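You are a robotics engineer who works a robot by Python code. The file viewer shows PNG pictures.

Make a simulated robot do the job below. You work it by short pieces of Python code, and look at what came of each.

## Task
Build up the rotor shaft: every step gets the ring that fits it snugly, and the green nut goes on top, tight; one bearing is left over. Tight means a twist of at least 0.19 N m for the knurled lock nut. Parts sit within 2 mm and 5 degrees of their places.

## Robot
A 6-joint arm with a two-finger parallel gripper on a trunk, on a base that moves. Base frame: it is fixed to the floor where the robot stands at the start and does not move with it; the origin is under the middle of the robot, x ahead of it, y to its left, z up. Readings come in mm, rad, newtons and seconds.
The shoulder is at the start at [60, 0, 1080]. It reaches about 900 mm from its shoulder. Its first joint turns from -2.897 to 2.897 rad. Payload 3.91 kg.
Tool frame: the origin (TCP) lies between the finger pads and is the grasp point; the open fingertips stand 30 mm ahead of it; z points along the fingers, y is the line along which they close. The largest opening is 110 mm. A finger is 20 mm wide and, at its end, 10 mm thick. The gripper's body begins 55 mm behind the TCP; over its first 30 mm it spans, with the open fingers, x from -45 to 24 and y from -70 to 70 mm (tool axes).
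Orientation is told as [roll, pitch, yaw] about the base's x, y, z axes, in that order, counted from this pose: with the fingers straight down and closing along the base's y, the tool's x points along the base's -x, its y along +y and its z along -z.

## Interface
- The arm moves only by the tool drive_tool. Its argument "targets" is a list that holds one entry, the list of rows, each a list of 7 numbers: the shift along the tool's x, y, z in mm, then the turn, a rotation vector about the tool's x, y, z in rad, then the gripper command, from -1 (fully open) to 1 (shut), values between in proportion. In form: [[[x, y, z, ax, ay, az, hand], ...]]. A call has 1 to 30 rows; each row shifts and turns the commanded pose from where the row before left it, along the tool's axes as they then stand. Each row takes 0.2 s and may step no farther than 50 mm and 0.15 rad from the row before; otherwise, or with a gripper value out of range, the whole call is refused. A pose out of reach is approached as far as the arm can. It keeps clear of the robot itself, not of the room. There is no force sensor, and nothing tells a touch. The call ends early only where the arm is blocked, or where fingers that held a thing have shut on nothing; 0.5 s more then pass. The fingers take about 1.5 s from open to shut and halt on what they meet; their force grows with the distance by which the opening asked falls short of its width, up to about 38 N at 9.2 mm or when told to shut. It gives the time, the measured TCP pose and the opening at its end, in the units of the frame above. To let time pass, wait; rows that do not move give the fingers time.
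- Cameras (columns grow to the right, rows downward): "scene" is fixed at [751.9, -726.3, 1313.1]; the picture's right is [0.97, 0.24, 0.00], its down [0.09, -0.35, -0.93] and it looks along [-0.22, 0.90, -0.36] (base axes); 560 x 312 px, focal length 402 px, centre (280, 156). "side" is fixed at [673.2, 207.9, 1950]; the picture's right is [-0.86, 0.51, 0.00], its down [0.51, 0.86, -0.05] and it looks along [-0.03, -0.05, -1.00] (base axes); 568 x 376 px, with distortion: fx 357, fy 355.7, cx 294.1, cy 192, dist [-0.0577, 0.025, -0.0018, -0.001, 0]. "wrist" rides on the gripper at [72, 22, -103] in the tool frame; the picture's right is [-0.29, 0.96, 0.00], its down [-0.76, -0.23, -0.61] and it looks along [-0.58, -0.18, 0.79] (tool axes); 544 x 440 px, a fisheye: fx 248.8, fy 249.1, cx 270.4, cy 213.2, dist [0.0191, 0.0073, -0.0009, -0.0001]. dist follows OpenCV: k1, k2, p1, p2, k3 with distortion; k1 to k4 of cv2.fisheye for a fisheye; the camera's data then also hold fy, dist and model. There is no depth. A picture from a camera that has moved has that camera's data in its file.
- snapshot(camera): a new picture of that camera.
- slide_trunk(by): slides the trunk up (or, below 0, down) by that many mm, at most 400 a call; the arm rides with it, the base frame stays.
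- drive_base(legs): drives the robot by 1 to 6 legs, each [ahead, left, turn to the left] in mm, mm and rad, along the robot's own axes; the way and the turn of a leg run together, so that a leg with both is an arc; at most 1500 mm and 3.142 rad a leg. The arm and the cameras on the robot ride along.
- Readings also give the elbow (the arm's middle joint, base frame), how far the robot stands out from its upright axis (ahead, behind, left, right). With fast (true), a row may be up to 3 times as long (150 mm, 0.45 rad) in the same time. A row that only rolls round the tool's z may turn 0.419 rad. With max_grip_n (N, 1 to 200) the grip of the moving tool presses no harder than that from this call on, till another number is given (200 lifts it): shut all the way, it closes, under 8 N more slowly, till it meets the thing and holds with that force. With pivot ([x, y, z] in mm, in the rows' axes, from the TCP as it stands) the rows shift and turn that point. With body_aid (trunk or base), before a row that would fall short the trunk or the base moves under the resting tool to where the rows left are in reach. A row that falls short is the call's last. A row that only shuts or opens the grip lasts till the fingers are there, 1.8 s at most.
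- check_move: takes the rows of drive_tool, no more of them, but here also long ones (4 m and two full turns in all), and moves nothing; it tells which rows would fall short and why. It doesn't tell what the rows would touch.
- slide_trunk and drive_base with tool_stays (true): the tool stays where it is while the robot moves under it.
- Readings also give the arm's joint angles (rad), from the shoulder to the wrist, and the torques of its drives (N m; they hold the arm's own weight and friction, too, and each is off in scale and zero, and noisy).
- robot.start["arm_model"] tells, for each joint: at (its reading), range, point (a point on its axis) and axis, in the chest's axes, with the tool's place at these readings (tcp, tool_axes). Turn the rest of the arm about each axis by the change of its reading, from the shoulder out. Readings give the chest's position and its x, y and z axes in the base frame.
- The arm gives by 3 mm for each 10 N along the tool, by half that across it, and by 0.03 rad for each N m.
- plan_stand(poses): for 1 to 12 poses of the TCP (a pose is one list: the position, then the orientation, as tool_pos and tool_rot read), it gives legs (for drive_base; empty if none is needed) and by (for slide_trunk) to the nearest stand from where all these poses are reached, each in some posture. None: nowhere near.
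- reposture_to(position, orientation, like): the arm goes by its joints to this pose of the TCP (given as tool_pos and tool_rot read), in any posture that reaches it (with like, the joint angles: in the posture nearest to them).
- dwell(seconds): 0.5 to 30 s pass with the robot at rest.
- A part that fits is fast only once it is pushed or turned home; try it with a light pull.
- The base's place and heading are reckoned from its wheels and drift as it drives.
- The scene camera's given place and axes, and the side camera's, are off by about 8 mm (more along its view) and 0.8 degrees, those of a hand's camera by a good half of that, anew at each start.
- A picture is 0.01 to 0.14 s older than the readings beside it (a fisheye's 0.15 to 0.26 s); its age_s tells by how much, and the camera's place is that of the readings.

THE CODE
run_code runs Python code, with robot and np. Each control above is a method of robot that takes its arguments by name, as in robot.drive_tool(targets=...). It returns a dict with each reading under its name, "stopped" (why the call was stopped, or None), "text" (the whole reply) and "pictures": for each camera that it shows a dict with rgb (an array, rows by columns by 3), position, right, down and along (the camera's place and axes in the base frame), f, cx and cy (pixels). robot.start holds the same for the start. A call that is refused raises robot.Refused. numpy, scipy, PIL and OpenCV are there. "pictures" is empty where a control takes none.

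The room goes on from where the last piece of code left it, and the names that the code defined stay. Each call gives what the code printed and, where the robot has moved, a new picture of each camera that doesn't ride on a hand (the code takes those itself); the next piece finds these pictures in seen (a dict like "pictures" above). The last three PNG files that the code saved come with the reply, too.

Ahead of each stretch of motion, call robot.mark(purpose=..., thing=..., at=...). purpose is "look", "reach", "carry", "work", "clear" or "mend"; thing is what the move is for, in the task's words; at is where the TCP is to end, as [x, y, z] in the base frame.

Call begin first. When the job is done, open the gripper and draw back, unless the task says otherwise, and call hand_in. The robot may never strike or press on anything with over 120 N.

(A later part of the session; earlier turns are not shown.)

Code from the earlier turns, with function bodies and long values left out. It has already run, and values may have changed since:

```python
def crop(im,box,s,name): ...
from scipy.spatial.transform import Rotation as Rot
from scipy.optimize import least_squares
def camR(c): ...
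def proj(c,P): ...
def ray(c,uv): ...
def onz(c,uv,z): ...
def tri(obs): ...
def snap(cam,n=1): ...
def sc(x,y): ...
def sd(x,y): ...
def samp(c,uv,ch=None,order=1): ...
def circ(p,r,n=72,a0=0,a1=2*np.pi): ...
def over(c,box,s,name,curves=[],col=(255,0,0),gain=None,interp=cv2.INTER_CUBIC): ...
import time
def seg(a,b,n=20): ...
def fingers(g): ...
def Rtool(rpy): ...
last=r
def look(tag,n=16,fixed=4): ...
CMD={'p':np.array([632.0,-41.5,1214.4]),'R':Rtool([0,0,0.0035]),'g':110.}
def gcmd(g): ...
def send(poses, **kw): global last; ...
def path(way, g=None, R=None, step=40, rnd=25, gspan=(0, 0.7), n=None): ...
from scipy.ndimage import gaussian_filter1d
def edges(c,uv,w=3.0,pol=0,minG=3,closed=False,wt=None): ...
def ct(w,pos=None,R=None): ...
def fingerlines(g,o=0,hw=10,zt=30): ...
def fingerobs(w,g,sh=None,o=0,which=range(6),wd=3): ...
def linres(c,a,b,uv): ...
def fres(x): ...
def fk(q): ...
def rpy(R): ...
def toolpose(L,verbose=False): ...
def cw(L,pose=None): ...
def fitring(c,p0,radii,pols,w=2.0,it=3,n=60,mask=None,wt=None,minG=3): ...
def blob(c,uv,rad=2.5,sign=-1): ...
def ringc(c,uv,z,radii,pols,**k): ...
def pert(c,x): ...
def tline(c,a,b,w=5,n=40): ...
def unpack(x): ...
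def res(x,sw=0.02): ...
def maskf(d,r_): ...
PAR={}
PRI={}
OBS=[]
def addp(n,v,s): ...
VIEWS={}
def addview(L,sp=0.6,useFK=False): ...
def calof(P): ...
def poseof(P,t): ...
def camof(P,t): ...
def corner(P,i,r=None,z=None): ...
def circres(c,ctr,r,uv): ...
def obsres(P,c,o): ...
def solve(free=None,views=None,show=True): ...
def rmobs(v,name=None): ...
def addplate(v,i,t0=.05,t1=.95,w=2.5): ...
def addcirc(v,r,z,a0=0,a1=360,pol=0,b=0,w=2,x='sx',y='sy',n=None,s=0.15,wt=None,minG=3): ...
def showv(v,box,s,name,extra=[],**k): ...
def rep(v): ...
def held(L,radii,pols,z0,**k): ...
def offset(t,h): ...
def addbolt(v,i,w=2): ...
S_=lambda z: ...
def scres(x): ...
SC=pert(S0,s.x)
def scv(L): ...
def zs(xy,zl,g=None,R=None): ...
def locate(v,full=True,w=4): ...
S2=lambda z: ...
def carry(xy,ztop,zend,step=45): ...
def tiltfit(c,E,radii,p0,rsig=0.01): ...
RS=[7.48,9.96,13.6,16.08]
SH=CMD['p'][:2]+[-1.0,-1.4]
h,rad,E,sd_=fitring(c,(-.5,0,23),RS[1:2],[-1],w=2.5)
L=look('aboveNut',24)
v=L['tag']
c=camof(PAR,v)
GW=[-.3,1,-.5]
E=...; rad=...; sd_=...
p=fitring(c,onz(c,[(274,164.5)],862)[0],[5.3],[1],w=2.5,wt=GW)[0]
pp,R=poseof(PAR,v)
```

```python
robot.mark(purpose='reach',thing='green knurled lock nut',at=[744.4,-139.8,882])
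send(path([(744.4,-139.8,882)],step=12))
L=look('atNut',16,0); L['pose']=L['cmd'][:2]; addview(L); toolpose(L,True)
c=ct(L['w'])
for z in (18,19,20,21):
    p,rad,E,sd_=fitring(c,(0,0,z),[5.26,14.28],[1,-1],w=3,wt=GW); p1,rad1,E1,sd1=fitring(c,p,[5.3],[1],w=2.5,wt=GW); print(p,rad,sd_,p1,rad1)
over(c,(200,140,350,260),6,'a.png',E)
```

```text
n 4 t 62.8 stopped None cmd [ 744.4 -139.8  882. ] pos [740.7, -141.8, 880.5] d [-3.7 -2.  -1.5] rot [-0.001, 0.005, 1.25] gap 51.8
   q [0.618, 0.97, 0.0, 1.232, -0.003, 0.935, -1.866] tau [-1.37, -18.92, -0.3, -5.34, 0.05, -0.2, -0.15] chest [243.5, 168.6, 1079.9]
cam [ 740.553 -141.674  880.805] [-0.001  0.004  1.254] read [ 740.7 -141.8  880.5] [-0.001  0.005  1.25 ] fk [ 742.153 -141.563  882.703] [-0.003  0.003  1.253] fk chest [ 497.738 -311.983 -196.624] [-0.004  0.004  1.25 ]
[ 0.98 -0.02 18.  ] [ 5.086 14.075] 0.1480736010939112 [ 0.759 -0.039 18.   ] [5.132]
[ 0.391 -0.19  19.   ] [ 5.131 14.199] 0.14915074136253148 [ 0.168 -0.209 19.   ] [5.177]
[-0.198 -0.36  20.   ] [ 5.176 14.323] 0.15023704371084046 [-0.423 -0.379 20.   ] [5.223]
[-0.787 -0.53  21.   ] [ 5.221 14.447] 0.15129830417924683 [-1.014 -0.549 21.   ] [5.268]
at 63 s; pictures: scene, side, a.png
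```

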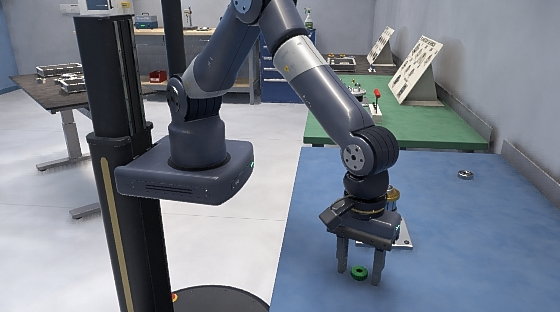

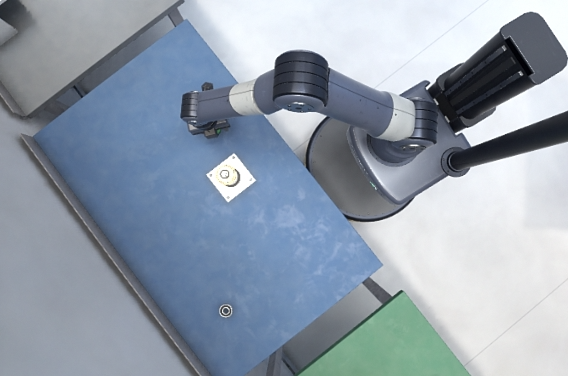

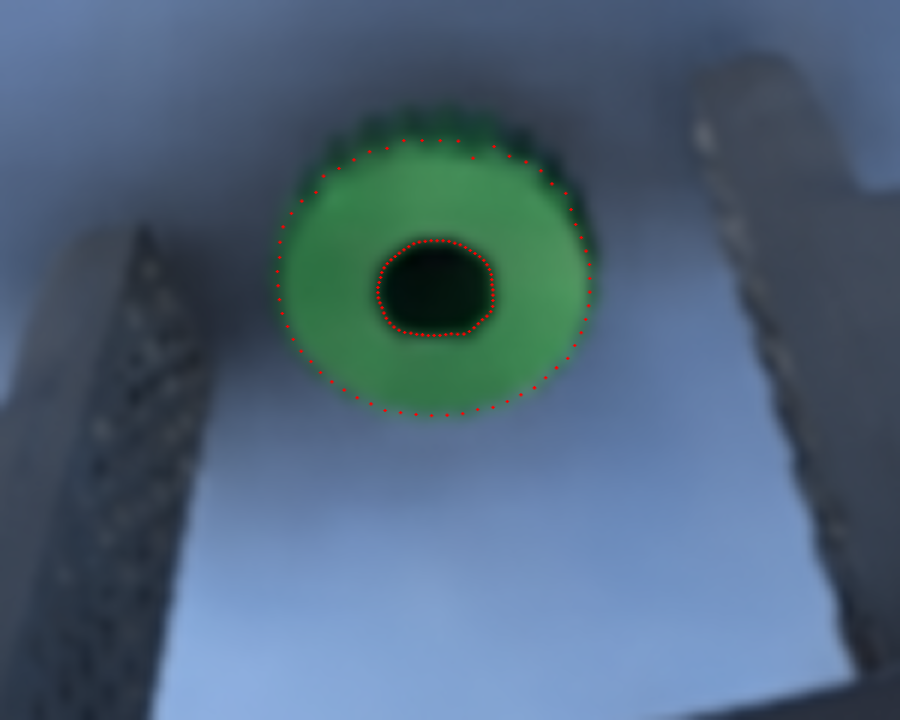

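```python
send([(CMD['p'],CMD['R'],0.)],max_grip_n=18)
L=look('gripNut',16,0); L['pose']=L['cmd'][:2]; c=ct(L['w'])
p,rad,E,sd_=fitring(c,(0,0,20),[5.26,14.28],[1,-1],w=3,wt=GW); p1,rad1,E1,sd1=fitring(c,p,[5.3],[1],w=2.5,wt=GW); print(p,rad,sd_,p1,rad1)
assert 26<last['finger_gap']<32
SH=np.array([780.0,11.7])
robot.mark(purpose='carry',thing='green knurled lock nut onto the top of the rotor shaft',at=[*SH,1001])
p0=CMD['p']
send(path([(p0[0],p0[1],1024),(*SH,1024),(*SH,1001)],R=Rtool([0,0,2.55]),step=35,rnd=[110,14]))
L=look('nutAbove',24); L['pose']=L['cmd'][:2]; toolpose(L,True); addview(L,1.2); v=L['tag']
c=ct(L['w']); h,rad,E,sd_=fitring(c,(0,0,20),[5.26],[1],w=3,wt=GW); print(h,rad,sd_)
showv(v,(150,20,400,260),4,'a.png',E+[circ(S2(943.2),29,40)]+[seg(corner(PAR,i),corner(PAR,i+1),5+5*i) for i in range(4)])
over(scv(L),(355,160,420,245),11,'c.png')
```

```text
n 1 t 64.9 stopped None cmd [ 744.4 -139.8  882. ] pos [741.1, -141.9, 880.8] d [-3.3 -2.1 -1.2] rot [0.0, 0.0, 1.251] gap 28.7
   q [0.62, 0.972, 0.0, 1.229, 0.0, 0.939, -1.869] tau [-1.53, -17.96, -0.25, -5.59, 0.05, -0.1, -0.05] chest [243.5, 168.6, 1079.9]
[-1.202 -0.267 20.   ] [ 5.278 14.386] 0.1823553590137852 [-1.451 -0.272 20.   ] [5.354]
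n 13 t 67.9 stopped None cmd [ 780.    11.7 1001. ] pos [777.6, 9.3, 1001.7] d [-2.4 -2.4  0.7] rot [0.004, -0.001, 2.55] gap 28.8
   q [0.325, 0.698, 0.0, 1.316, -0.003, 1.131, -2.871] tau [-1.09, -15.58, 0.02, -6.45, 0.02, -0.05, -0.11] chest [243.5, 169.0, 1079.9]
cam [ 777.528   11.403 1000.867] [ 0.006 -0.     2.553] read [ 777.6    9.3 1001.7] [ 0.004 -0.001  2.55 ] fk [ 778.096   10.367 1001.746] [ 0.004 -0.003  2.551] fk chest [ 534.105 -160.503  -77.673] [ 0.003 -0.002  2.547]
[-1.382 -0.412 20.   ] [5.516] 0.10772352963577925
at 68 s; pictures: scene, side, a.png, c.png
```

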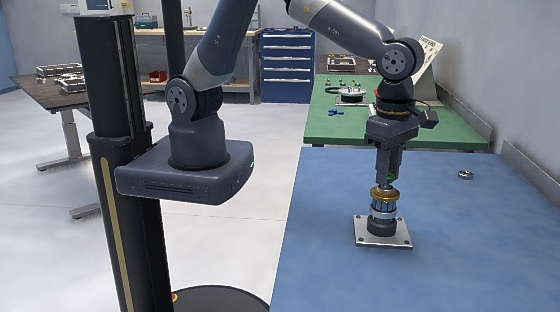

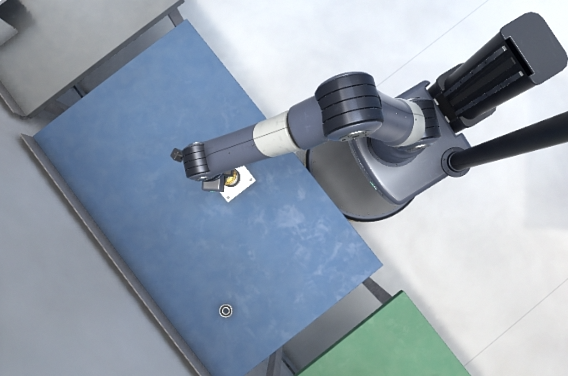

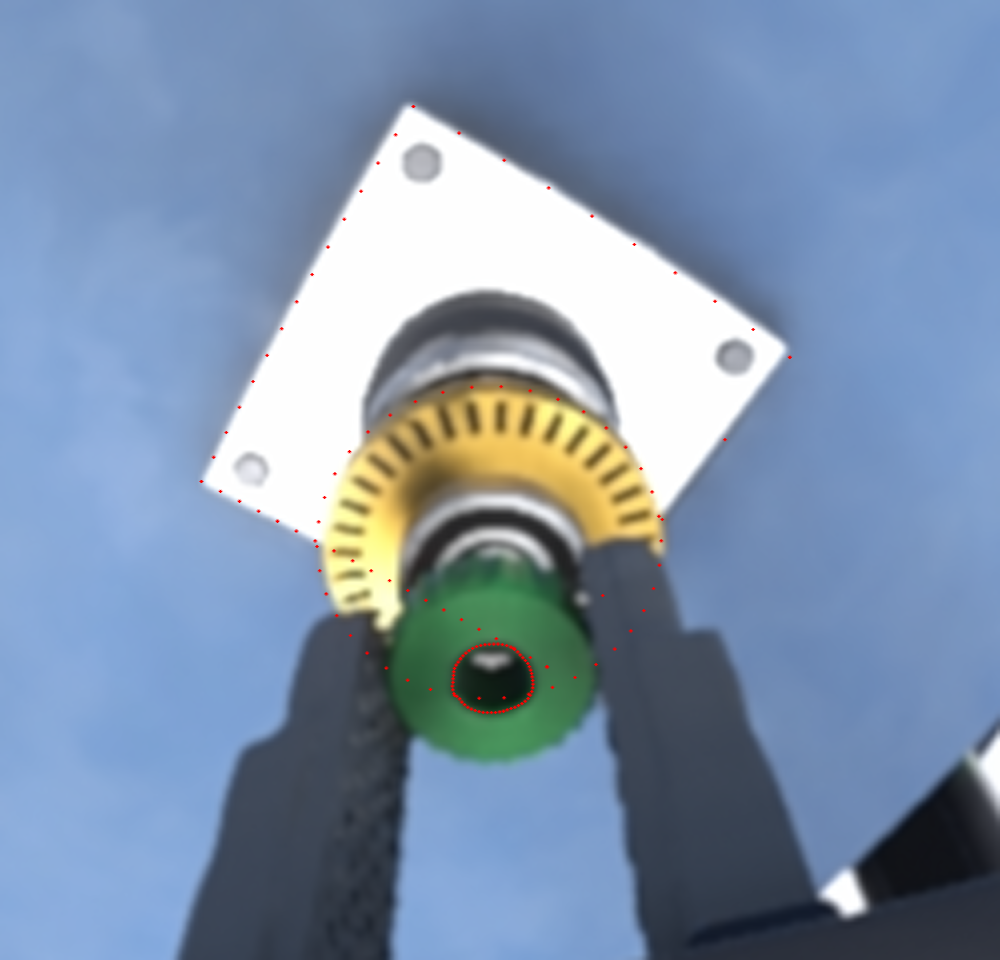

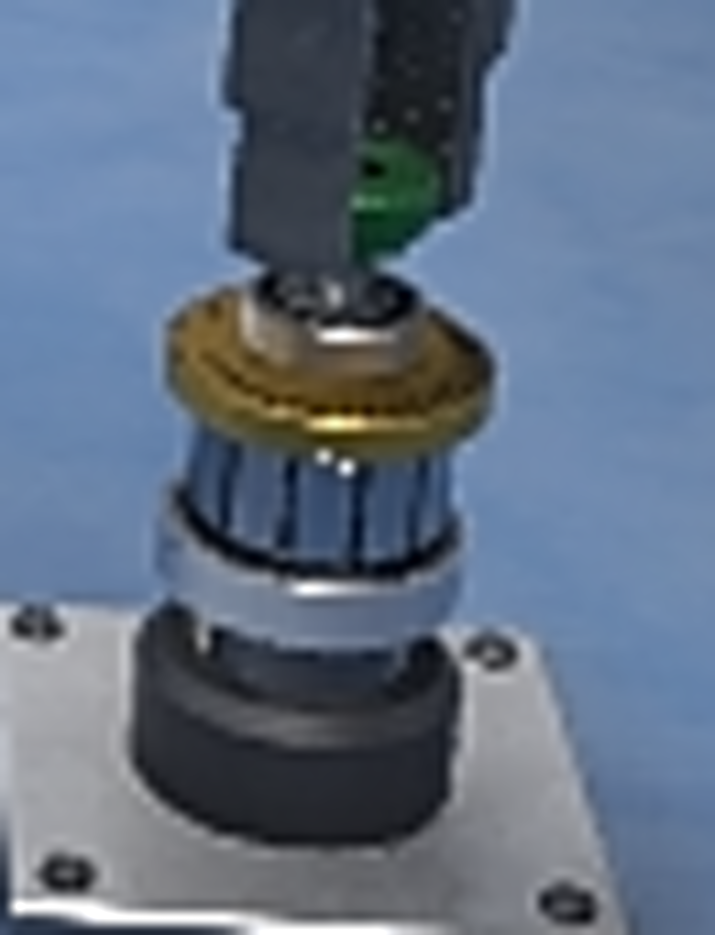

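```python
PAR_old=dict(PAR)
addp('rD',29,.2); addp('zD',943.3,1); addp('rS1',9.85,.15); addp('rS2',13.6,.2); addp('zS',955.2,1)
for it in range(2):
    w=4 if it==0 else 2
    addplate(v,0,.55,.95,w=w);addplate(v,1,w=w);addplate(v,2,w=w);addplate(v,3,.05,.28,w=w); addcirc(v,'rc','zp',115+146,220+146,1,-1,w=w)
    if it:
        for i in (1,2,3): addbolt(v,i)
    solve([v+str(i) for i in range(6)],[v],show=it)
c=camof(PAR,v)
mk=lambda d,r_:np.cos(np.arctan2(d[:,1],d[:,0])-np.radians(164+146))>0.0
print('disc',fitring(c,S2(943.3),[29],[-1],w=3,mask=mk,wt=[1,0,-1])[:2])
mk2=lambda d,r_:np.cos(np.arctan2(d[:,1],d[:,0])-np.radians(164+146))>0.45
print('bearing',fitring(c,S2(955.2),[9.85,13.6],[-1,1],w=2.5,mask=mk2)[:2])
d=offset(v,h+[0,0,13])
addcirc(v,'rD','zD',225,390,-1,0,w=2.5,wt=[1,0,-1],s=.3); addcirc('smallAbove','rD','zD',105,250,-1,0,w=2.5,wt=[1,0,-1],s=.3); addcirc('brassSeated','rD','zD',0,360,-1,0,w=2.5,wt=[1,0,-1],s=.3)
addcirc(v,'rS1','zS',255,365,-1,.3,w=2); addcirc(v,'rS2','zS',245,375,1,-.3,w=2)
addbolt('smallAbove',3); addbolt('smallSeated',3); addbolt('rotorAbove',3)
showv(v,(215,105,330,220),8,'a.png')
use=[None,'aboveBig','bigOverTip','bigAboveSeat','bigSeated','rotorAbove','brassSeated','smallAbove','smallSeated','nutAbove']
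free=['c%d'%i for i in range(8)]+['tx','ty','sx','sy','sa','pa','zp','rc','rs','zs','rt','zt','bloom','br','zb','rD','zD','rS1','rS2','zS','B0x','B0y']+[t+str(i) for t in use[1:] for i in range(6)]
t=time.time(); solve(free,use); print(time.time()-t); rep(v)
cT=ct(L['w']); 
for z in (19,20,21):
    h,rad,E,sd_=fitring(cT,(-1,0,z),[5.26],[1],w=3,wt=GW); print(h,rad,sd_); d=offset(v,h+[0,0,13])
```

```text
bolt nutAbove 1 [4.647] 0.09364167053473471
bolt nutAbove 2 [4.558] 0.057574414774129945
bolt nutAbove 3 [4.52] 0.08970424097104024
cost 57.41137158486308 nutAbove0=-0.31(0.23) nutAbove1=0.27(0.23) nutAbove2=2.44(0.23) nutAbove3=-0.0022(0.0014) nutAbove4=0.0016(0.0014) nutAbove5=-0.0073(0.0013)
disc (array([778.129,  12.334, 943.3  ]), array([28.861]))
bearing (array([778.087,  12.551, 955.2  ]), array([10.18 , 13.591]))
ring at [778.556  12.976 970.445] shaft minus ring [ 0.649 -0.92 ] tilt [ 0.006 -0.004  2.544]
bolt smallAbove 3 [4.642] 0.09395552537980656
bolt smallSeated 3 [4.641] 0.1031291916008592
bolt rotorAbove 3 [4.693] 0.1119297366583698
cost 134.87660649569145 c0=-3.64(0.33) c1=-3.20(0.20) c2=8.55(0.44) c3=0.0010(0.0010) c4=0.0048(0.0019) c5=0.0069(0.0010) c6=0.69(0.17) c7=-0.39(0.06) tx=-0.0021(0.0009) ty=0.0018(0.0011) sx=779.69(0.41) sy=11.70(0.30) sa=0.1282(0.0012) pa=53.46(0.23) zp=857.90(0.69) rc=29.59(0.13) rs=18.67(0.39) zs=899.42(1.53) rt=3.87(0.21) zt=962.91(0.55) bloom=0.64(0.13) br=61.88(0.22) zb=859.79(0.69) aboveBig0=-0.56(0.48) aboveBig1=0.47(0.35) aboveBig2=0.45(0.38) aboveBig3=-0.0010(0.0014) aboveBig4=0.0007(0.0014) aboveBig5=0.0013(0.0013) bigOverTip0=-0.20(0.32) bigOverTip1=0.69(0.30) bigOverTip2=-0.01(0.32) bigOverTip3=0.0018(0.0011) bigOverTip4=0.0023(0.0012) bigOverTip5=0.0014(0.0011) B0x=637.15(0.54) B0y=26.33(0.35) bigAboveSeat0=0.77(0.31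) bigAboveSeat1=-0.38(0.29) bigAboveSeat2=-0.85(0.30) bigAboveSeat3=-0.0002(0.0010) bigAboveSeat4=-0.0023(0.0014) bigAboveSeat5=0.0004(0.0011) bigSeated0=-0.35(0.32) bigSeated1=-0.42(0.31) bigSeated2=-0.30(0.33) bigSeated3=-0.0001(0.0014) bigSeated4=-0.0002(0.0015) bigSeated5=0.0010(0.0011) rotorAbove0=-0.74(0.34) rotorAbove1=-1.61(0.34) rotorAbove2=-0.93(0.34) rotorAbove3=-0.0005(0.0014) rotorAbove4=0.0000(0.0015) rotorAbove5=0.0008(0.0011) brassSeated0=-0.73(0.34) brassSeated1=-0.07(0.31) brassSeated2=-0.93(0.33) brassSeated3=-0.0004(0.0012) brassSeated4=-0.0002(0.0013) brassSeated5=0.0012(0.0011) smallAbove0=0.61(0.35) smallAbove1=0.33(0.32) smallAbove2=-1.44(0.36) smallAbove3=0.0002(0.0012) smallAbove4=0.0000(0.0013) smallAbove5=0.0003(0.0011) smallSeated0=-0.01(0.35) smallSeated1=-0.31(0.34) smallSeated2=0.34(0.35) smallSeated3=0.0001(0.0014) smallSeated4=-0.0002(0.0015) smallSeated5=0.0007(0.0011) nutAbove0=1.26(0.54) nutAbove1=-0.37(0.41) nutAbove2=2.75(0.38) nutAbove3=-0.0010(0.0013) nutAbove4=0.0009(0.0014) nutAbove5=-0.0068(0.0013) rD=28.90(0.12) zD=944.26(0.51) rS1=9.89(0.11) rS2=13.57(0.11) zS=955.95(0.59)
13.673858880996704
nutAbove [('pl0_0.55', 11, -0.18, 0.12), ('pl1_0.05', 26, 0.13, 0.35), ('pl2_0.05', 26, -0.36, 0.23), ('pl3_0.05', 6, 0.19, 0.12), ('rc_zp_261', 13, 0.26, 0.23), ('bolt1', 1, 0.38, 0.62), ('bolt2', 1, 0.18, 0.28), ('bolt3', 1, -0.37, 0.19), ('rD_zD_225', 20, -0.19, 0.67), ('rS1_zS_255', 13, 0.02, 0.05), ('rS2_zS_245', 16, 0.01, 0.12)]
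[-0.816 -0.284 19.   ] [5.477] 0.10632416073186635
ring at [780.538  11.877 971.747] shaft minus ring [-0.844 -0.182] tilt [ 0.007 -0.003  2.544]
[-1.426 -0.452 20.   ] [5.526] 0.10728040954457896
ring at [780.122  12.355 970.748] shaft minus ring [-0.429 -0.659] tilt [ 0.007 -0.003  2.544]
[-2.036 -0.62  21.   ] [5.574] 0.10823749612995703
ring at [779.706  12.832 969.749] shaft minus ring [-0.013 -1.137] tilt [ 0.007 -0.003  2.544]
at 68 s; pictures: a.png
```

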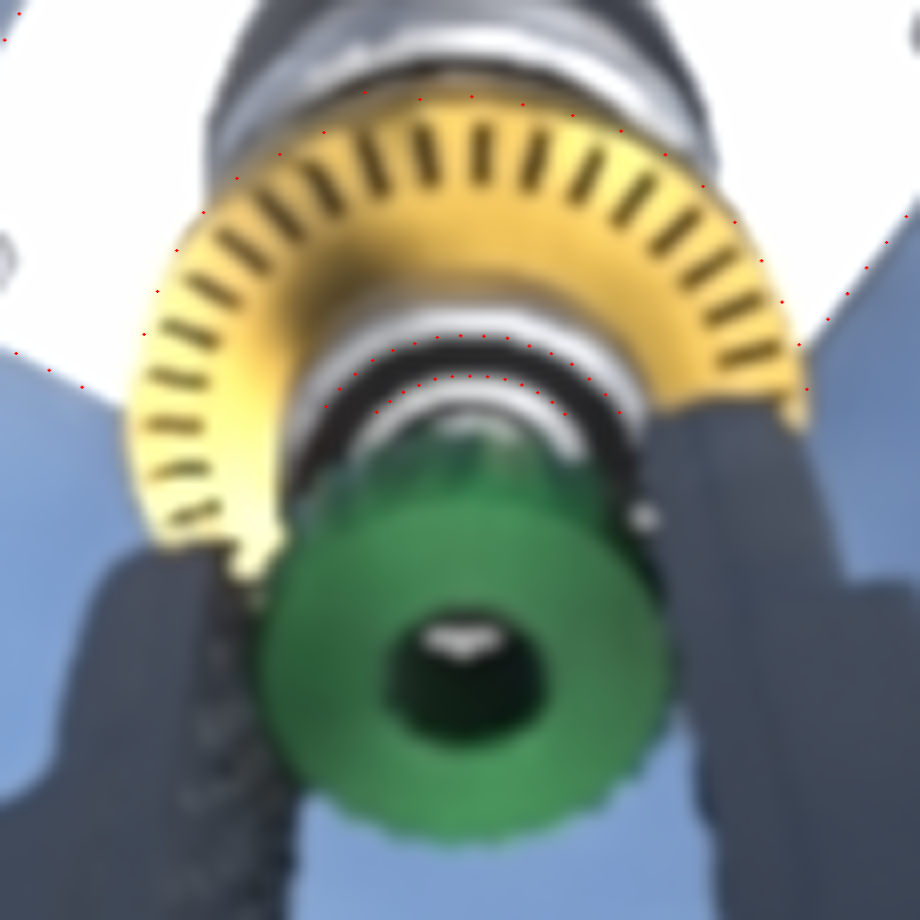

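```python
rmobs(v,'rD_zD_225')
for t in use[1:]:
    for i in (3,4): PRI[t+str(i)]=(0,.004)
    PRI[t+'5']=(0,.02 if t==v else .005)
solve(free,use); rep(v); rep('smallSeated'); rep('bigSeated')
cT=ct(L['w']); c=camof(PAR,v)
print('bearing',fitring(c,S2(PAR['zS']),[9.85,13.6],[-1,1],w=2.5,mask=mk2)[:2])
for z in (19,20,21):
    h,rad,E,sd_=fitring(cT,(-1,0,z),[5.26],[1],w=3,wt=GW); print(h,rad,sd_); d=offset(v,h+[0,0,13])
hs=fitring(ct(VIEWS['smallSeated']['w']),(-.5,0,23),RS[1:2],[-1],w=2.5)[0]; offset('smallSeated',hs)
hb=held(VIEWS['bigSeated'],[PAR['rB1'],PAR['rB2']],[-1,1],20,w=3)[0]; offset('bigSeated',hb)
print(robot.check_move(targets=[[[0,0,10,0,0,0,1]]+[[0,0,0,0,0,0.41,1]]*14])['text'])
```

```text
cost 88.89069612072481 c0=-3.70(0.37) c1=-2.94(0.25) c2=8.53(0.46) c3=-0.0005(0.0013) c4=0.0044(0.0023) c5=0.0060(0.0011) c6=0.70(0.17) c7=-0.38(0.07) tx=-0.0009(0.0014) ty=0.0002(0.0016) sx=779.83(0.44) sy=11.70(0.31) sa=0.1261(0.0021) pa=53.57(0.25) zp=857.77(0.73) rc=29.58(0.14) rs=18.73(0.40) zs=899.31(1.59) rt=4.08(0.24) zt=962.32(0.64) bloom=0.58(0.14) br=61.94(0.23) zb=859.55(0.73) aboveBig0=-0.35(0.50) aboveBig1=0.56(0.44) aboveBig2=0.49(0.44) aboveBig3=-0.0020(0.0027) aboveBig4=0.0037(0.0031) aboveBig5=0.0026(0.0024) bigOverTip0=-0.01(0.34) bigOverTip1=0.51(0.32) bigOverTip2=-0.23(0.33) bigOverTip3=0.0033(0.0018) bigOverTip4=0.0044(0.0023) bigOverTip5=0.0020(0.0022) B0x=637.21(0.54) B0y=26.34(0.41) bigAboveSeat0=0.45(0.34) bigAboveSeat1=-0.36(0.31) bigAboveSeat2=-0.67(0.31) bigAboveSeat3=-0.0003(0.0017) bigAboveSeat4=-0.0058(0.0029) bigAboveSeat5=-0.0006(0.0021) bigSeated0=-0.42(0.39) bigSeated1=-0.42(0.38) bigSeated2=-0.27(0.35) bigSeated3=-0.0001(0.0032) bigSeated4=-0.0011(0.0035) bigSeated5=0.0006(0.0021) rotorAbove0=-0.76(0.47) rotorAbove1=-1.40(0.47) rotorAbove2=-0.97(0.34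) rotorAbove3=-0.0020(0.0032) rotorAbove4=0.0002(0.0034) rotorAbove5=0.0003(0.0022) brassSeated0=-0.83(0.42) brassSeated1=-0.02(0.35) brassSeated2=-0.92(0.34) brassSeated3=-0.0007(0.0020) brassSeated4=-0.0009(0.0027) brassSeated5=0.0012(0.0022) smallAbove0=0.52(0.43) smallAbove1=0.32(0.36) smallAbove2=-1.44(0.36) smallAbove3=0.0004(0.0020) smallAbove4=-0.0002(0.0025) smallAbove5=-0.0004(0.0022) smallSeated0=-0.12(0.51) smallSeated1=-0.34(0.51) smallSeated2=0.34(0.35) smallSeated3=0.0004(0.0033) smallSeated4=-0.0007(0.0035) smallSeated5=0.0002(0.0022) nutAbove0=1.30(0.55) nutAbove1=-0.36(0.45) nutAbove2=3.01(0.37) nutAbove3=-0.0024(0.0027) nutAbove4=0.0013(0.0029) nutAbove5=-0.0194(0.0023) rD=28.99(0.13) zD=943.94(0.58) rS1=9.89(0.11) rS2=13.54(0.11) zS=956.25(0.74)
nutAbove [('pl0_0.55', 11, -0.05, 0.04), ('pl1_0.05', 26, -0.11, 0.11), ('pl2_0.05', 26, -0.14, 0.12), ('pl3_0.05', 6, 0.07, 0.07), ('rc_zp_261', 13, 0.19, 0.17), ('bolt1', 1, 0.07, 0.23), ('bolt2', 1, 0.01, 0.05), ('bolt3', 1, 0.11, 0.17), ('rS1_zS_255', 13, 0.03, 0.05), ('rS2_zS_245', 16, -0.0, 0.11)]
smallSeated [('pl0_0.05', 26, -0.0, 0.08), ('pl1_0.05', 13, -0.01, 0.07), ('pl3_0.25', 21, 0.01, 0.06), ('rc_zp_115', 13, -0.02, 0.1), ('bolt0', 1, -0.0, 0.03), ('bolt1', 1, 0.01, 0.02), ('bolt3', 1, 0.07, 0.0)]
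bigSeated [('pl0_0.05', 26, 0.01, 0.17), ('pl1_0.05', 13, -0.01, 0.06), ('pl3_0.25', 21, -0.0, 0.13), ('rc_zp_115', 13, -0.02, 0.1), ('bolt0', 1, -0.18, 0.04), ('bolt1', 1, -0.03, 0.04)]
bearing (array([779.748,  11.805, 956.246]), array([10.122, 13.523]))
[-0.811 -0.255 19.   ] [5.478] 0.1073461928795374
ring at [780.6    11.863 972.01 ] shaft minus ring [-0.771 -0.164] tilt [ 0.007 -0.002  2.531]
[-1.42  -0.425 20.   ] [5.526] 0.10830955848174773
ring at [780.193  12.347 971.01 ] shaft minus ring [-0.364 -0.648] tilt [ 0.007 -0.002  2.531]
[-2.029 -0.595 21.   ] [5.574] 0.10927299297165938
ring at [779.786  12.831 970.01 ] shaft minus ring [ 0.043 -1.132] tilt [ 0.007 -0.002  2.531]
ring at [779.926  11.689 955.684] shaft minus ring [-0.096  0.009] tilt [-0.004 -0.003  0.003]
ring at [779.921  11.642 910.809] shaft minus ring [-0.091  0.056] tilt [-0.004 -0.004  0.003]
every row is in reach
at 68 s; pictures: scene, side
```

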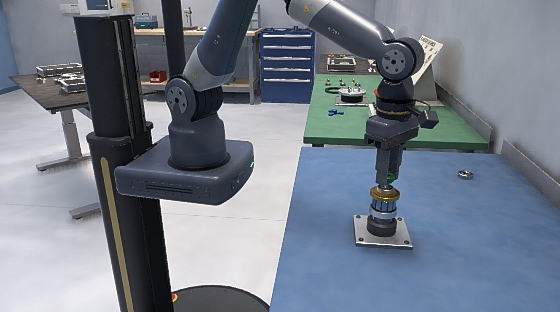

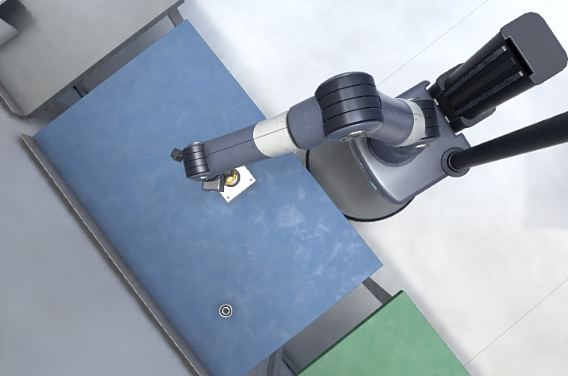

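```python
SH=CMD['p'][:2]+[-0.5,-0.4]
robot.mark(purpose='carry',thing='green knurled lock nut onto the top of the rotor shaft',at=[*SH,990])
send(zs(SH,[998.5,996,994,992,990,988]))
L=look('nutOn',24); L['pose']=L['cmd'][:2]; toolpose(L,True); v=L['tag']
def addview2(L):
    addview(L,3,True); t=L['tag']
    for i in (3,4): PRI[t+str(i)]=(0,.004)
    PRI[t+'5']=(0,.03)
def visible(c,P,L):
    # plate points not hidden by the stack or the fingers
    p,R=poseof(PAR,L['tag']); ok=[]; g=L['r']['finger_gap']
    for q in P:
        pts_=np.linspace(q,c['position'],160); r_=np.hypot(pts_[:,0]-PAR['sx'],pts_[:,1]-PAR['sy'])
        T=(pts_-p)@R; fing=(abs(T[:,0])<14)&(abs(T[:,1])>g/2-4)&(abs(T[:,1])<g/2+22)&(T[:,2]<34)&(T[:,2]>-60)
        ok.append(not(((r_<34)&(pts_[:,2]<948)).any() or ((r_<20)&(pts_[:,2]<985)).any() or fing.any()))
    return np.array(ok)
def locate2(L):
    v=L['tag']
    for it,w in enumerate((7,4,2)):
        c=camof(PAR,v); rmobs(v)
        for i in range(4):
            a,b=corner(PAR,i),corner(PAR,i+1); P=seg(a+(b-a)*.06,a+(b-a)*.94,28); m=visible(c,P,L)
            idx=np.where(m)[0]
            for run in np.split(idx,np.where(np.diff(idx)>1)[0]+1):
                if len(run)>=4: OBS.append(dict(k='plate',v=v,i=i,n='pl%d'%i,uv=edges(c,proj(c,P[run]),w,minG=6)))
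            if it==2 and visible(c,circ(corner(PAR,i,PAR['br'],PAR['zb']),4,8),L).all(): addbolt(v,i)
        a=np.degrees(np.arctan2(c['position'][1]-PAR['sy'],c['position'][0]-PAR['sx']))
        addcirc(v,'rc','zp',a-50,a+50,1,-1,w=w)
        solve([v+str(i) for i in range(6)],[v],show=it==2)
    rep(v)
def nutstate(L,z=19.4):
    cT=ct(L['w']); h,rad,E,sd_=fitring(cT,(-1,0,z),[14.3],[-1],w=4,wt=[-.5,1,-.5],minG=1.5); h1,rad1,E1,sd1=fitring(cT,h,[5.3],[1],w=3,wt=[-.5,1,-.5],minG=1.5)
    print('nut rim',h,rad,sd_,'hole',h1,rad1,sd1); offset(L['tag'],h1); return E+E1
addview2(L); locate2(L); nutstate(VIEWS['nutAbove']); E=nutstate(L)
showv(v,(150,20,400,260),4,'a.png',E)
over(scv(L),(355,160,420,245),11,'c.png')
```

```text
n 6 t 69.3 stopped None cmd [779.5  11.3 988. ] pos [777.4, 10.0, 994.4] d [-2.1 -1.3  6.4] rot [0.004, 0.002, 2.55] gap 28.8
   q [0.325, 0.705, 0.0, 1.328, -0.005, 1.107, -2.868] tau [-2.45, -8.88, -0.23, -1.81, 0.23, -0.19, 0.0] chest [241.7, 168.9, 1080.9]
cam [776.833  11.929 994.246] [0.004 0.005 2.553] read [777.4  10.  994.4] [0.004 0.002 2.55 ] fk [776.052   9.917 996.283] [0.004 0.003 2.549] fk chest [ 533.805 -160.781  -84.649] [0.004 0.003 2.545]
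bolt nutOn 1 [4.694] 0.056225957204935284
bolt nutOn 2 [4.675] 0.08983680027853636
bolt nutOn 3 [4.464] 0.09170593763487123
cost 11.23169836872123 nutOn0=0.31(0.49) nutOn1=0.65(0.42) nutOn2=-0.08(0.18) nutOn3=-0.0042(0.0030) nutOn4=-0.0009(0.0034) nutOn5=0.0008(0.0015)
nutOn [('pl0', 9, 0.0, 0.05), ('pl1', 28, -0.14, 0.14), ('bolt1', 1, -0.05, 0.15), ('pl2', 28, -0.1, 0.11), ('bolt2', 1, 0.02, 0.02), ('pl3', 6, 0.06, 0.08), ('bolt3', 1, 0.1, 0.18), ('rc_zp_-98', 12, 0.25, 0.09)]
nut rim [-0.53  -0.251 19.4  ] [14.32] 0.24100029706765902 hole [-1.061 -0.349 19.4  ] [5.434] 0.09318385266623697
ring at [780.519  12.141 984.61 ] shaft minus ring [-0.69  -0.443] tilt [ 0.007 -0.002  2.531]
nut rim [-0.378 -0.195 19.4  ] [14.343] 0.25181907357993705 hole [-1.    -0.292 19.4  ] [5.42] 0.08490280461685984
ring at [779.327  12.949 975.262] shaft minus ring [ 0.502 -1.251] tilt [0.008 0.006 2.55 ]
at 69 s; pictures: scene, side, a.png, c.png
```

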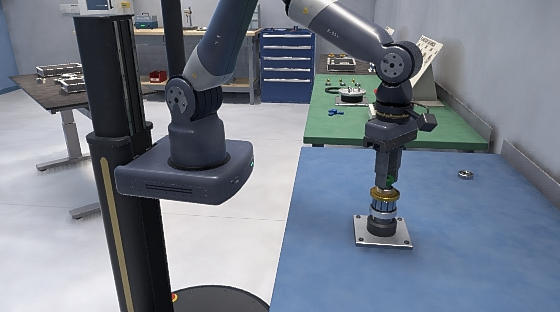

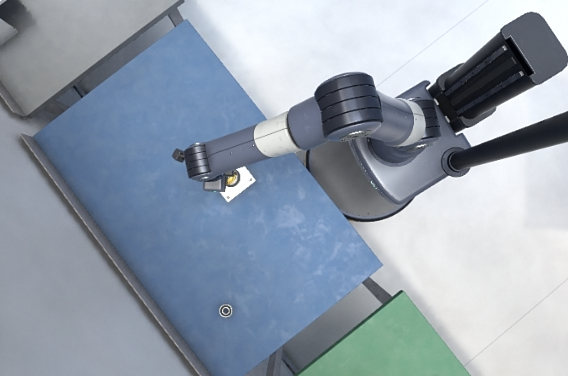

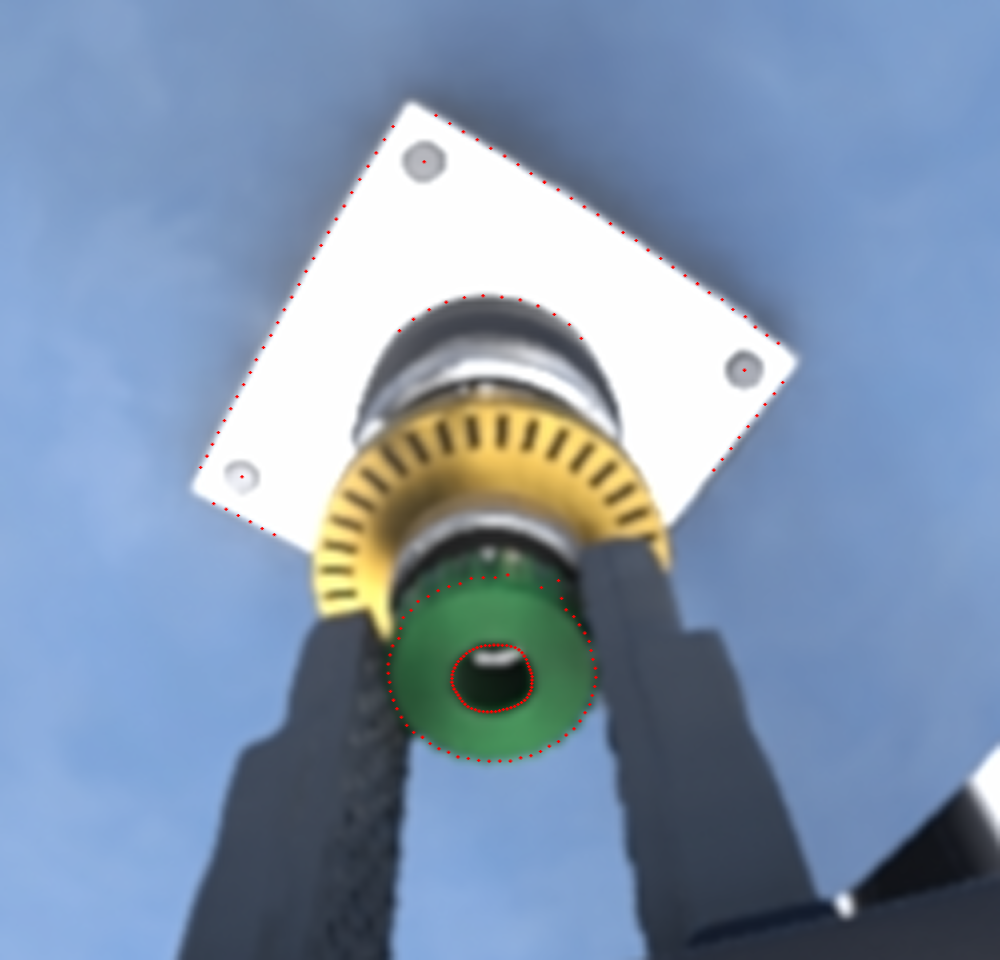

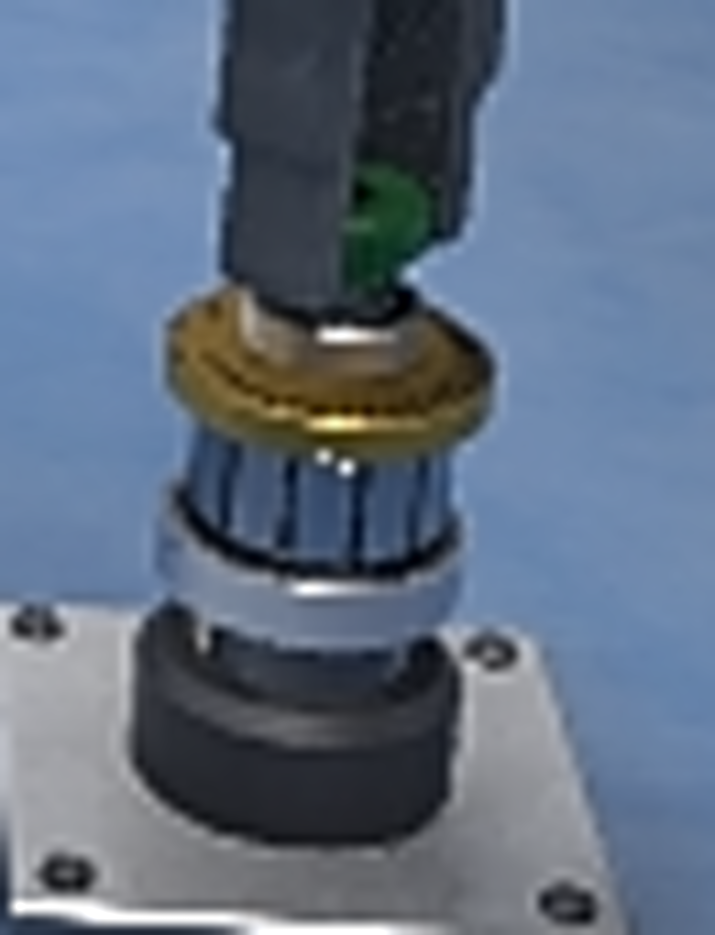

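```python
print([ (t,VIEWS[t]['w']['age_s']) for t in VIEWS])
def slots(c,p0,a0,span=75):
    # centre of the brass disc from its dark slots
    a=np.radians(np.arange(a0-span,a0+span,0.25)); P=np.array(p0)+np.stack([24.3*np.cos(a),24.3*np.sin(a),0*a],1); I=samp(c,proj(c,P),0,3)
    from scipy.signal import find_peaks
    pk,_=find_peaks(-gaussian_filter1d(I,3),prominence=12,distance=24); out=[]
    for k in pk:
        rr,tt=np.meshgrid(np.arange(20.6,28.01,.2),np.arange(-1.8,1.81,.2),indexing='ij'); u=np.array([np.cos(a[k]),np.sin(a[k]),0]); w=np.array([-u[1],u[0],0])
        Q=np.array(p0)+rr.reshape(-1,1)*u+tt.reshape(-1,1)*w; J=samp(c,proj(c,Q),0,3).reshape(rr.shape)
        bg=(J[:,:1]*(1.8-tt)+J[:,-1:]*(1.8+tt))/3.6; W=np.clip(1-J/bg-.08,0,None).ravel(); out.append(W@Q/W.sum())
    out=np.array(out); idx=np.round((a[pk]-a[pk][0])/np.radians(10))
    f=lambda x:np.r_[out[:,0]-x[0]-x[2]*np.cos(x[3]+idx*np.radians(10)),out[:,1]-x[1]-x[2]*np.sin(x[3]+idx*np.radians(10))]
    s=least_squares(f,[p0[0],p0[1],24.3,a[pk][0]],loss='soft_l1',f_scale=.1); return s.x,f(s.x).std(),len(pk)
def camang(c): return np.degrees(np.arctan2(c['position'][1]-PAR['sy'],c['position'][0]-PAR['sx']))
for t in ('brassSeated','smallSeated','nutAbove','nutOn'):
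    c=camof(PAR,t); x,sd_,n=slots(c,S_(PAR['zD']),camang(c)); x,sd_,n=slots(c,(*x[:2],PAR['zD']),camang(c)); print(t,x,sd_,n)
c=camof(PAR,v)
showv(v,(215,115,330,220),9,'a.png',[circ(S_(PAR['zS']),13.55,40),circ(S_(PAR['zD']),29,40)])
```

```text
[('afterdrive', 0.208), ('aboveBig', 0.204), ('bigOverTip', 0.207), ('aboveBig2', 0.21), ('atBig2', 0.204), ('bigAboveSeat', 0.202), ('bigSeated', 0.212), ('bigPressed', 0.21), ('bigPull', 0.207), ('aboveRotor', 0.223), ('atRotor', 0.219), ('rotorAbove', 0.197), ('rotorSeated', 0.222), ('aboveBrass', 0.191), ('atBrass', 0.205), ('brassAbove', 0.204), ('brassSeated', 0.216), ('aboveSmall', 0.199), ('atSmall', 0.195), ('smallAbove', 0.192), ('smallSeated', 0.203), ('aboveNut', 0.206), ('atNut', 0.219), ('nutAbove', 0.218), ('nutOn', 0.196)]
brassSeated [780.247  11.692  24.961   1.675] 0.0504039821637765 15
smallSeated [780.505  11.695  24.924   2.026] 0.059233028831501 13
nutAbove [779.286  12.218  24.855  -1.987] 0.08005627723055128 14
nutOn [780.946  10.777  23.148  -2.079] 0.7337391261741827 14
at 69 s; pictures: a.png
```

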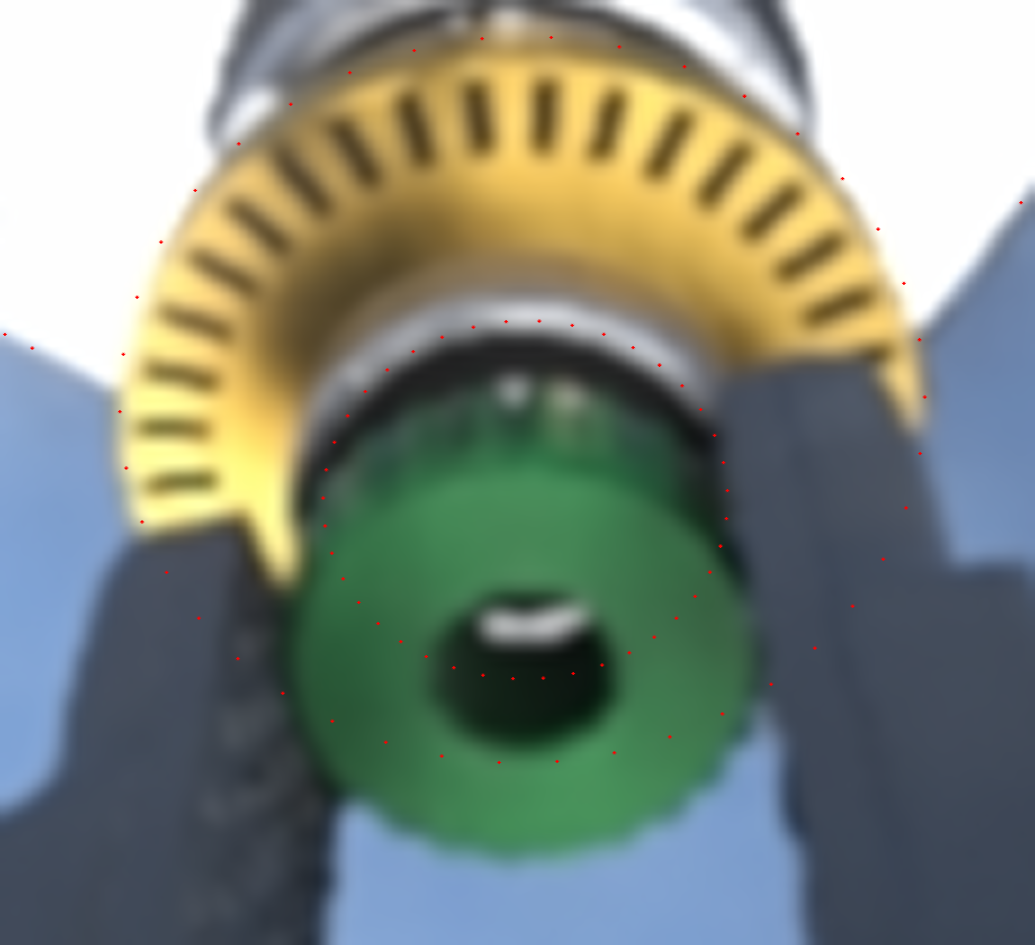

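```python
def slots(c,p0,a0,span=70):
    a=np.radians(np.arange(a0-span,a0+span,0.25)); P=np.array(p0)+np.stack([24.9*np.cos(a),24.9*np.sin(a),0*a],1); I=samp(c,proj(c,P),0,3)
    I=I/gaussian_filter1d(I,20)-1; ph=np.angle((-I*np.exp(36j*a)).sum())/36
    A=ph+np.radians(10)*np.arange(-80,80); A=A[(A>a[0])&(A<a[-1])]; out=[]
    for ak in A:
        rr,tt=np.meshgrid(np.arange(21.5,28.31,.2),np.arange(-1.8,1.81,.2),indexing='ij'); u=np.array([np.cos(ak),np.sin(ak),0]); w=np.array([-u[1],u[0],0])
        Q=np.array(p0)+rr.reshape(-1,1)*u+tt.reshape(-1,1)*w; J=samp(c,proj(c,Q),0,3).reshape(rr.shape)
        bg=(J[:,:1]*(1.8-tt)+J[:,-1:]*(1.8+tt))/3.6; W=np.clip(1-J/bg-.08,0,None).ravel()+1e-9; out.append(W@Q/W.sum())
    out=np.array(out)
    f=lambda x:np.r_[out[:,0]-x[0]-x[2]*np.cos(x[3]+A),out[:,1]-x[1]-x[2]*np.sin(x[3]+A)]
    s=least_squares(f,[p0[0],p0[1],24.9,0],loss='soft_l1',f_scale=.1); return s.x,f(s.x).std(),len(A)
def addslots(t):
    c=camof(PAR,t); x=S_(0)
    for i in range(3): x,sd_,n=slots(c,(*x[:2],PAR['zD']),camang(c))
    print(t,'slots',x,sd_,n); rmobs(t,'slots')
    if sd_<.2: OBS.append(dict(k='pt',v=t,n='slots',x='sx',y='sy',z='zD',uv=proj(c,(*x[:2],PAR['zD'])),s=0.2))
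for t in ('brassSeated','smallAbove','smallSeated','nutAbove','nutOn'):
    OBS[:]=[o for o in OBS if not(o['v']==t and o.get('r')=='rD')]; addslots(t)
addcirc(v,'rS2','zS',255,365,1,-.3,w=3)
for i in range(3): PRI['nutAbove%d'%i]=(0,3)
use.append('nutOn'); free+=['nutOn%d'%i for i in range(6)]
solve(free,use,show=False); print({k:round(PAR[k],2) for k in('sx','sy','zD','zS','zt','zp')}); rep(v)
for z in (18.5,19.5,20.5): nutstate(L,z)
hs=fitring(ct(VIEWS['smallSeated']['w']),(-.5,0,23),RS[1:2],[-1],w=2.5)[0]; offset('smallSeated',hs)
showv(v,(245,150,305,215),14,'a.png',[circ(S_(PAR['zt']),4,30)])
```

```text
brassSeated slots [780.247  11.704  24.961   0.   ] 0.05399766607520396 14
smallAbove slots [780.263  11.496  24.921   0.   ] 0.07639662227262244 14
smallSeated slots [780.5    11.784  24.923  -0.   ] 0.155359417246821 14
nutAbove slots [779.283  12.217  24.861   0.   ] 0.09065789082665664 14
nutOn slots [779.001  12.821  24.873   0.   ] 0.0906141953048188 14
{'sx': np.float64(780.16), 'sy': np.float64(11.62), 'zD': np.float64(944.84), 'zS': np.float64(955.57), 'zt': np.float64(962.07), 'zp': np.float64(857.2)}
nutOn [('pl0', 9, -0.02, 0.05), ('pl1', 28, -0.09, 0.14), ('bolt1', 1, -0.01, 0.15), ('pl2', 28, -0.18, 0.15), ('bolt2', 1, -0.04, 0.1), ('pl3', 6, 0.08, 0.08), ('bolt3', 1, 0.1, 0.2), ('rc_zp_-98', 12, 0.27, 0.09), ('slots', 1, -0.2, 0.01), ('rS2_zS_255', 13, 0.0, 0.13)]
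nut rim [ 0.174 -0.037 18.5  ] [14.209] 0.2491212910686027 hole [-0.442 -0.133 18.5  ] [5.369] 0.08415950495291113
ring at [780.498  11.441 976.248] shaft minus ring [-0.336  0.176] tilt [0.004 0.001 2.549]
nut rim [-0.43  -0.207 19.5  ] [14.335] 0.2513545912319586 hole [-1.051 -0.303 19.5  ] [5.416] 0.08486620825287217
ring at [780.086  11.919 975.247] shaft minus ring [ 0.075 -0.302] tilt [0.004 0.001 2.549]
nut rim [-1.033 -0.376 20.5  ] [14.461] 0.25357399515243717 hole [-1.66  -0.473 20.5  ] [5.464] 0.08557428349302842
ring at [779.675  12.397 974.246] shaft minus ring [ 0.487 -0.779] tilt [0.004 0.001 2.549]
ring at [779.954  11.433 955.91 ] shaft minus ring [0.207 0.184] tilt [-0.002 -0.003  0.003]
at 69 s; pictures: a.png
```

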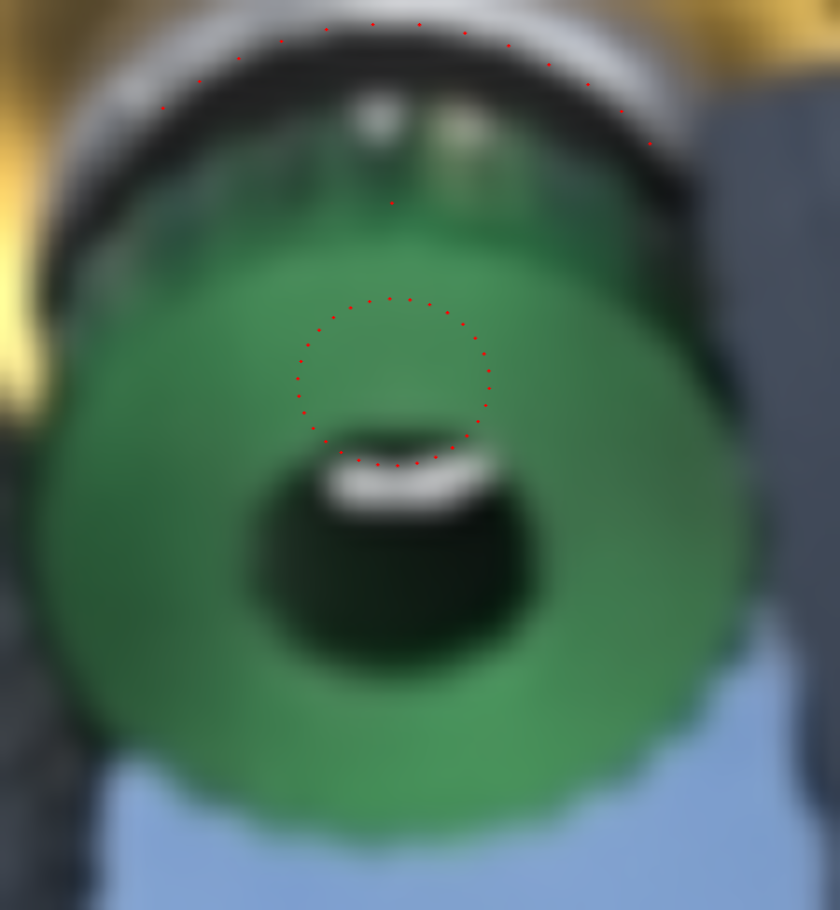

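```python
def roll(ang,piv=(0,0,0),dz=0,per=0.3,pre=[],post=1,**kw):
    global last
    g=gcmd(CMD['g']); n=int(np.ceil(abs(ang)/per)); rows=[list(r_) for r_ in pre]
    if dz: rows.append([0,0,float(dz),0,0,0,g])
    st=[.5]+[1]*(n-1)+[.5]
    rows+=[[0,0,0,0,0,float(ang/n*k),g] for k in st]+[[0,0,0,0,0,0,g]]*post
    if np.any(piv): kw['pivot']=[float(x) for x in piv]
    r=robot.drive_tool(targets=[rows],**kw); last=r
    p,R=CMD['p']+CMD['R']@np.array(piv,float),CMD['R']
    for row in rows: p=p+R@np.array(row[:3]); R=R@Rot.from_rotvec(row[3:6]).as_matrix()
    CMD['p'],CMD['R']=p-R@np.array(piv,float),R
    print('n',len(rows),'t',r['t'],'stopped',r['stopped'],'cmd',CMD['p'],rpy(R),'pos',r['tool_pos'],'d',np.array(r['tool_pos'])-CMD['p'],'rot',r['tool_rot'],'gap',r['finger_gap'])
    print('   q',r['joint angles'],'tau',r['joint torques'])
    if r['stopped']: print(r['text'])
    return r
robot.mark(purpose='work',thing='green knurled lock nut screwed on',at=[*SH,992])
roll(5.72,piv=(-0.7,-0.15,0),dz=-2.5)
L=look('nutTurn1',24); L['pose']=L['cmd'][:2]; v=L['tag']; addview2(L); locate2(L); addslots(v); solve([v+str(i) for i in range(6)],[v]); E=nutstate(L)
showv(v,(150,20,400,260),4,'a.png',E)
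over(scv(L),(355,160,420,245),11,'c.png')
```

```text
n 23 t 74.2 stopped None cmd [779.698  11.645 990.5  ] [0.    0.    3.113] pos [778.0, 9.5, 993.6] d [-1.698 -2.145  3.1  ] rot [0.003, -0.002, 3.116] gap 28.7
   q [0.326, 0.705, 0.0, 1.33, 0.0, 1.105, 2.847] tau [-1.23, -13.37, -0.27, -4.49, 0.02, -0.29, -0.04]
bolt nutTurn1 2 [4.756] 0.11899242242143693
bolt nutTurn1 3 [4.667] 0.06438301328931484
cost 5.998506688646328 nutTurn10=1.25(0.50) nutTurn11=-0.50(0.51) nutTurn12=-1.85(0.27) nutTurn13=-0.0015(0.0036) nutTurn14=-0.0002(0.0038) nutTurn15=0.0068(0.0015)
nutTurn1 [('pl1', 28, -0.01, 0.14), ('pl2', 28, 0.03, 0.08), ('bolt2', 1, -0.11, 0.03), ('pl3', 14, 0.02, 0.07), ('bolt3', 1, -0.01, 0.08), ('rc_zp_-66', 12, 0.0, 0.19)]
nutTurn1 slots [780.11   11.649  24.617  -0.   ] 0.05619085546253506 14
cost 6.011928228494374 nutTurn10=1.31(0.26) nutTurn11=-0.54(0.18) nutTurn12=-1.86(0.25) nutTurn13=-0.0012(0.0013) nutTurn14=0.0002(0.0020) nutTurn15=0.0068(0.0015)
nut rim [-0.936 -0.411 19.4  ] [14.321] 0.24983498718085073 hole [-1.266 -0.177 19.4  ] [5.385] 0.12891349549339814
ring at [779.517  11.785 972.415] shaft minus ring [ 0.645 -0.168] tilt [0.002 0.001 3.121]
at 74 s; pictures: scene, side, a.png, c.png
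```

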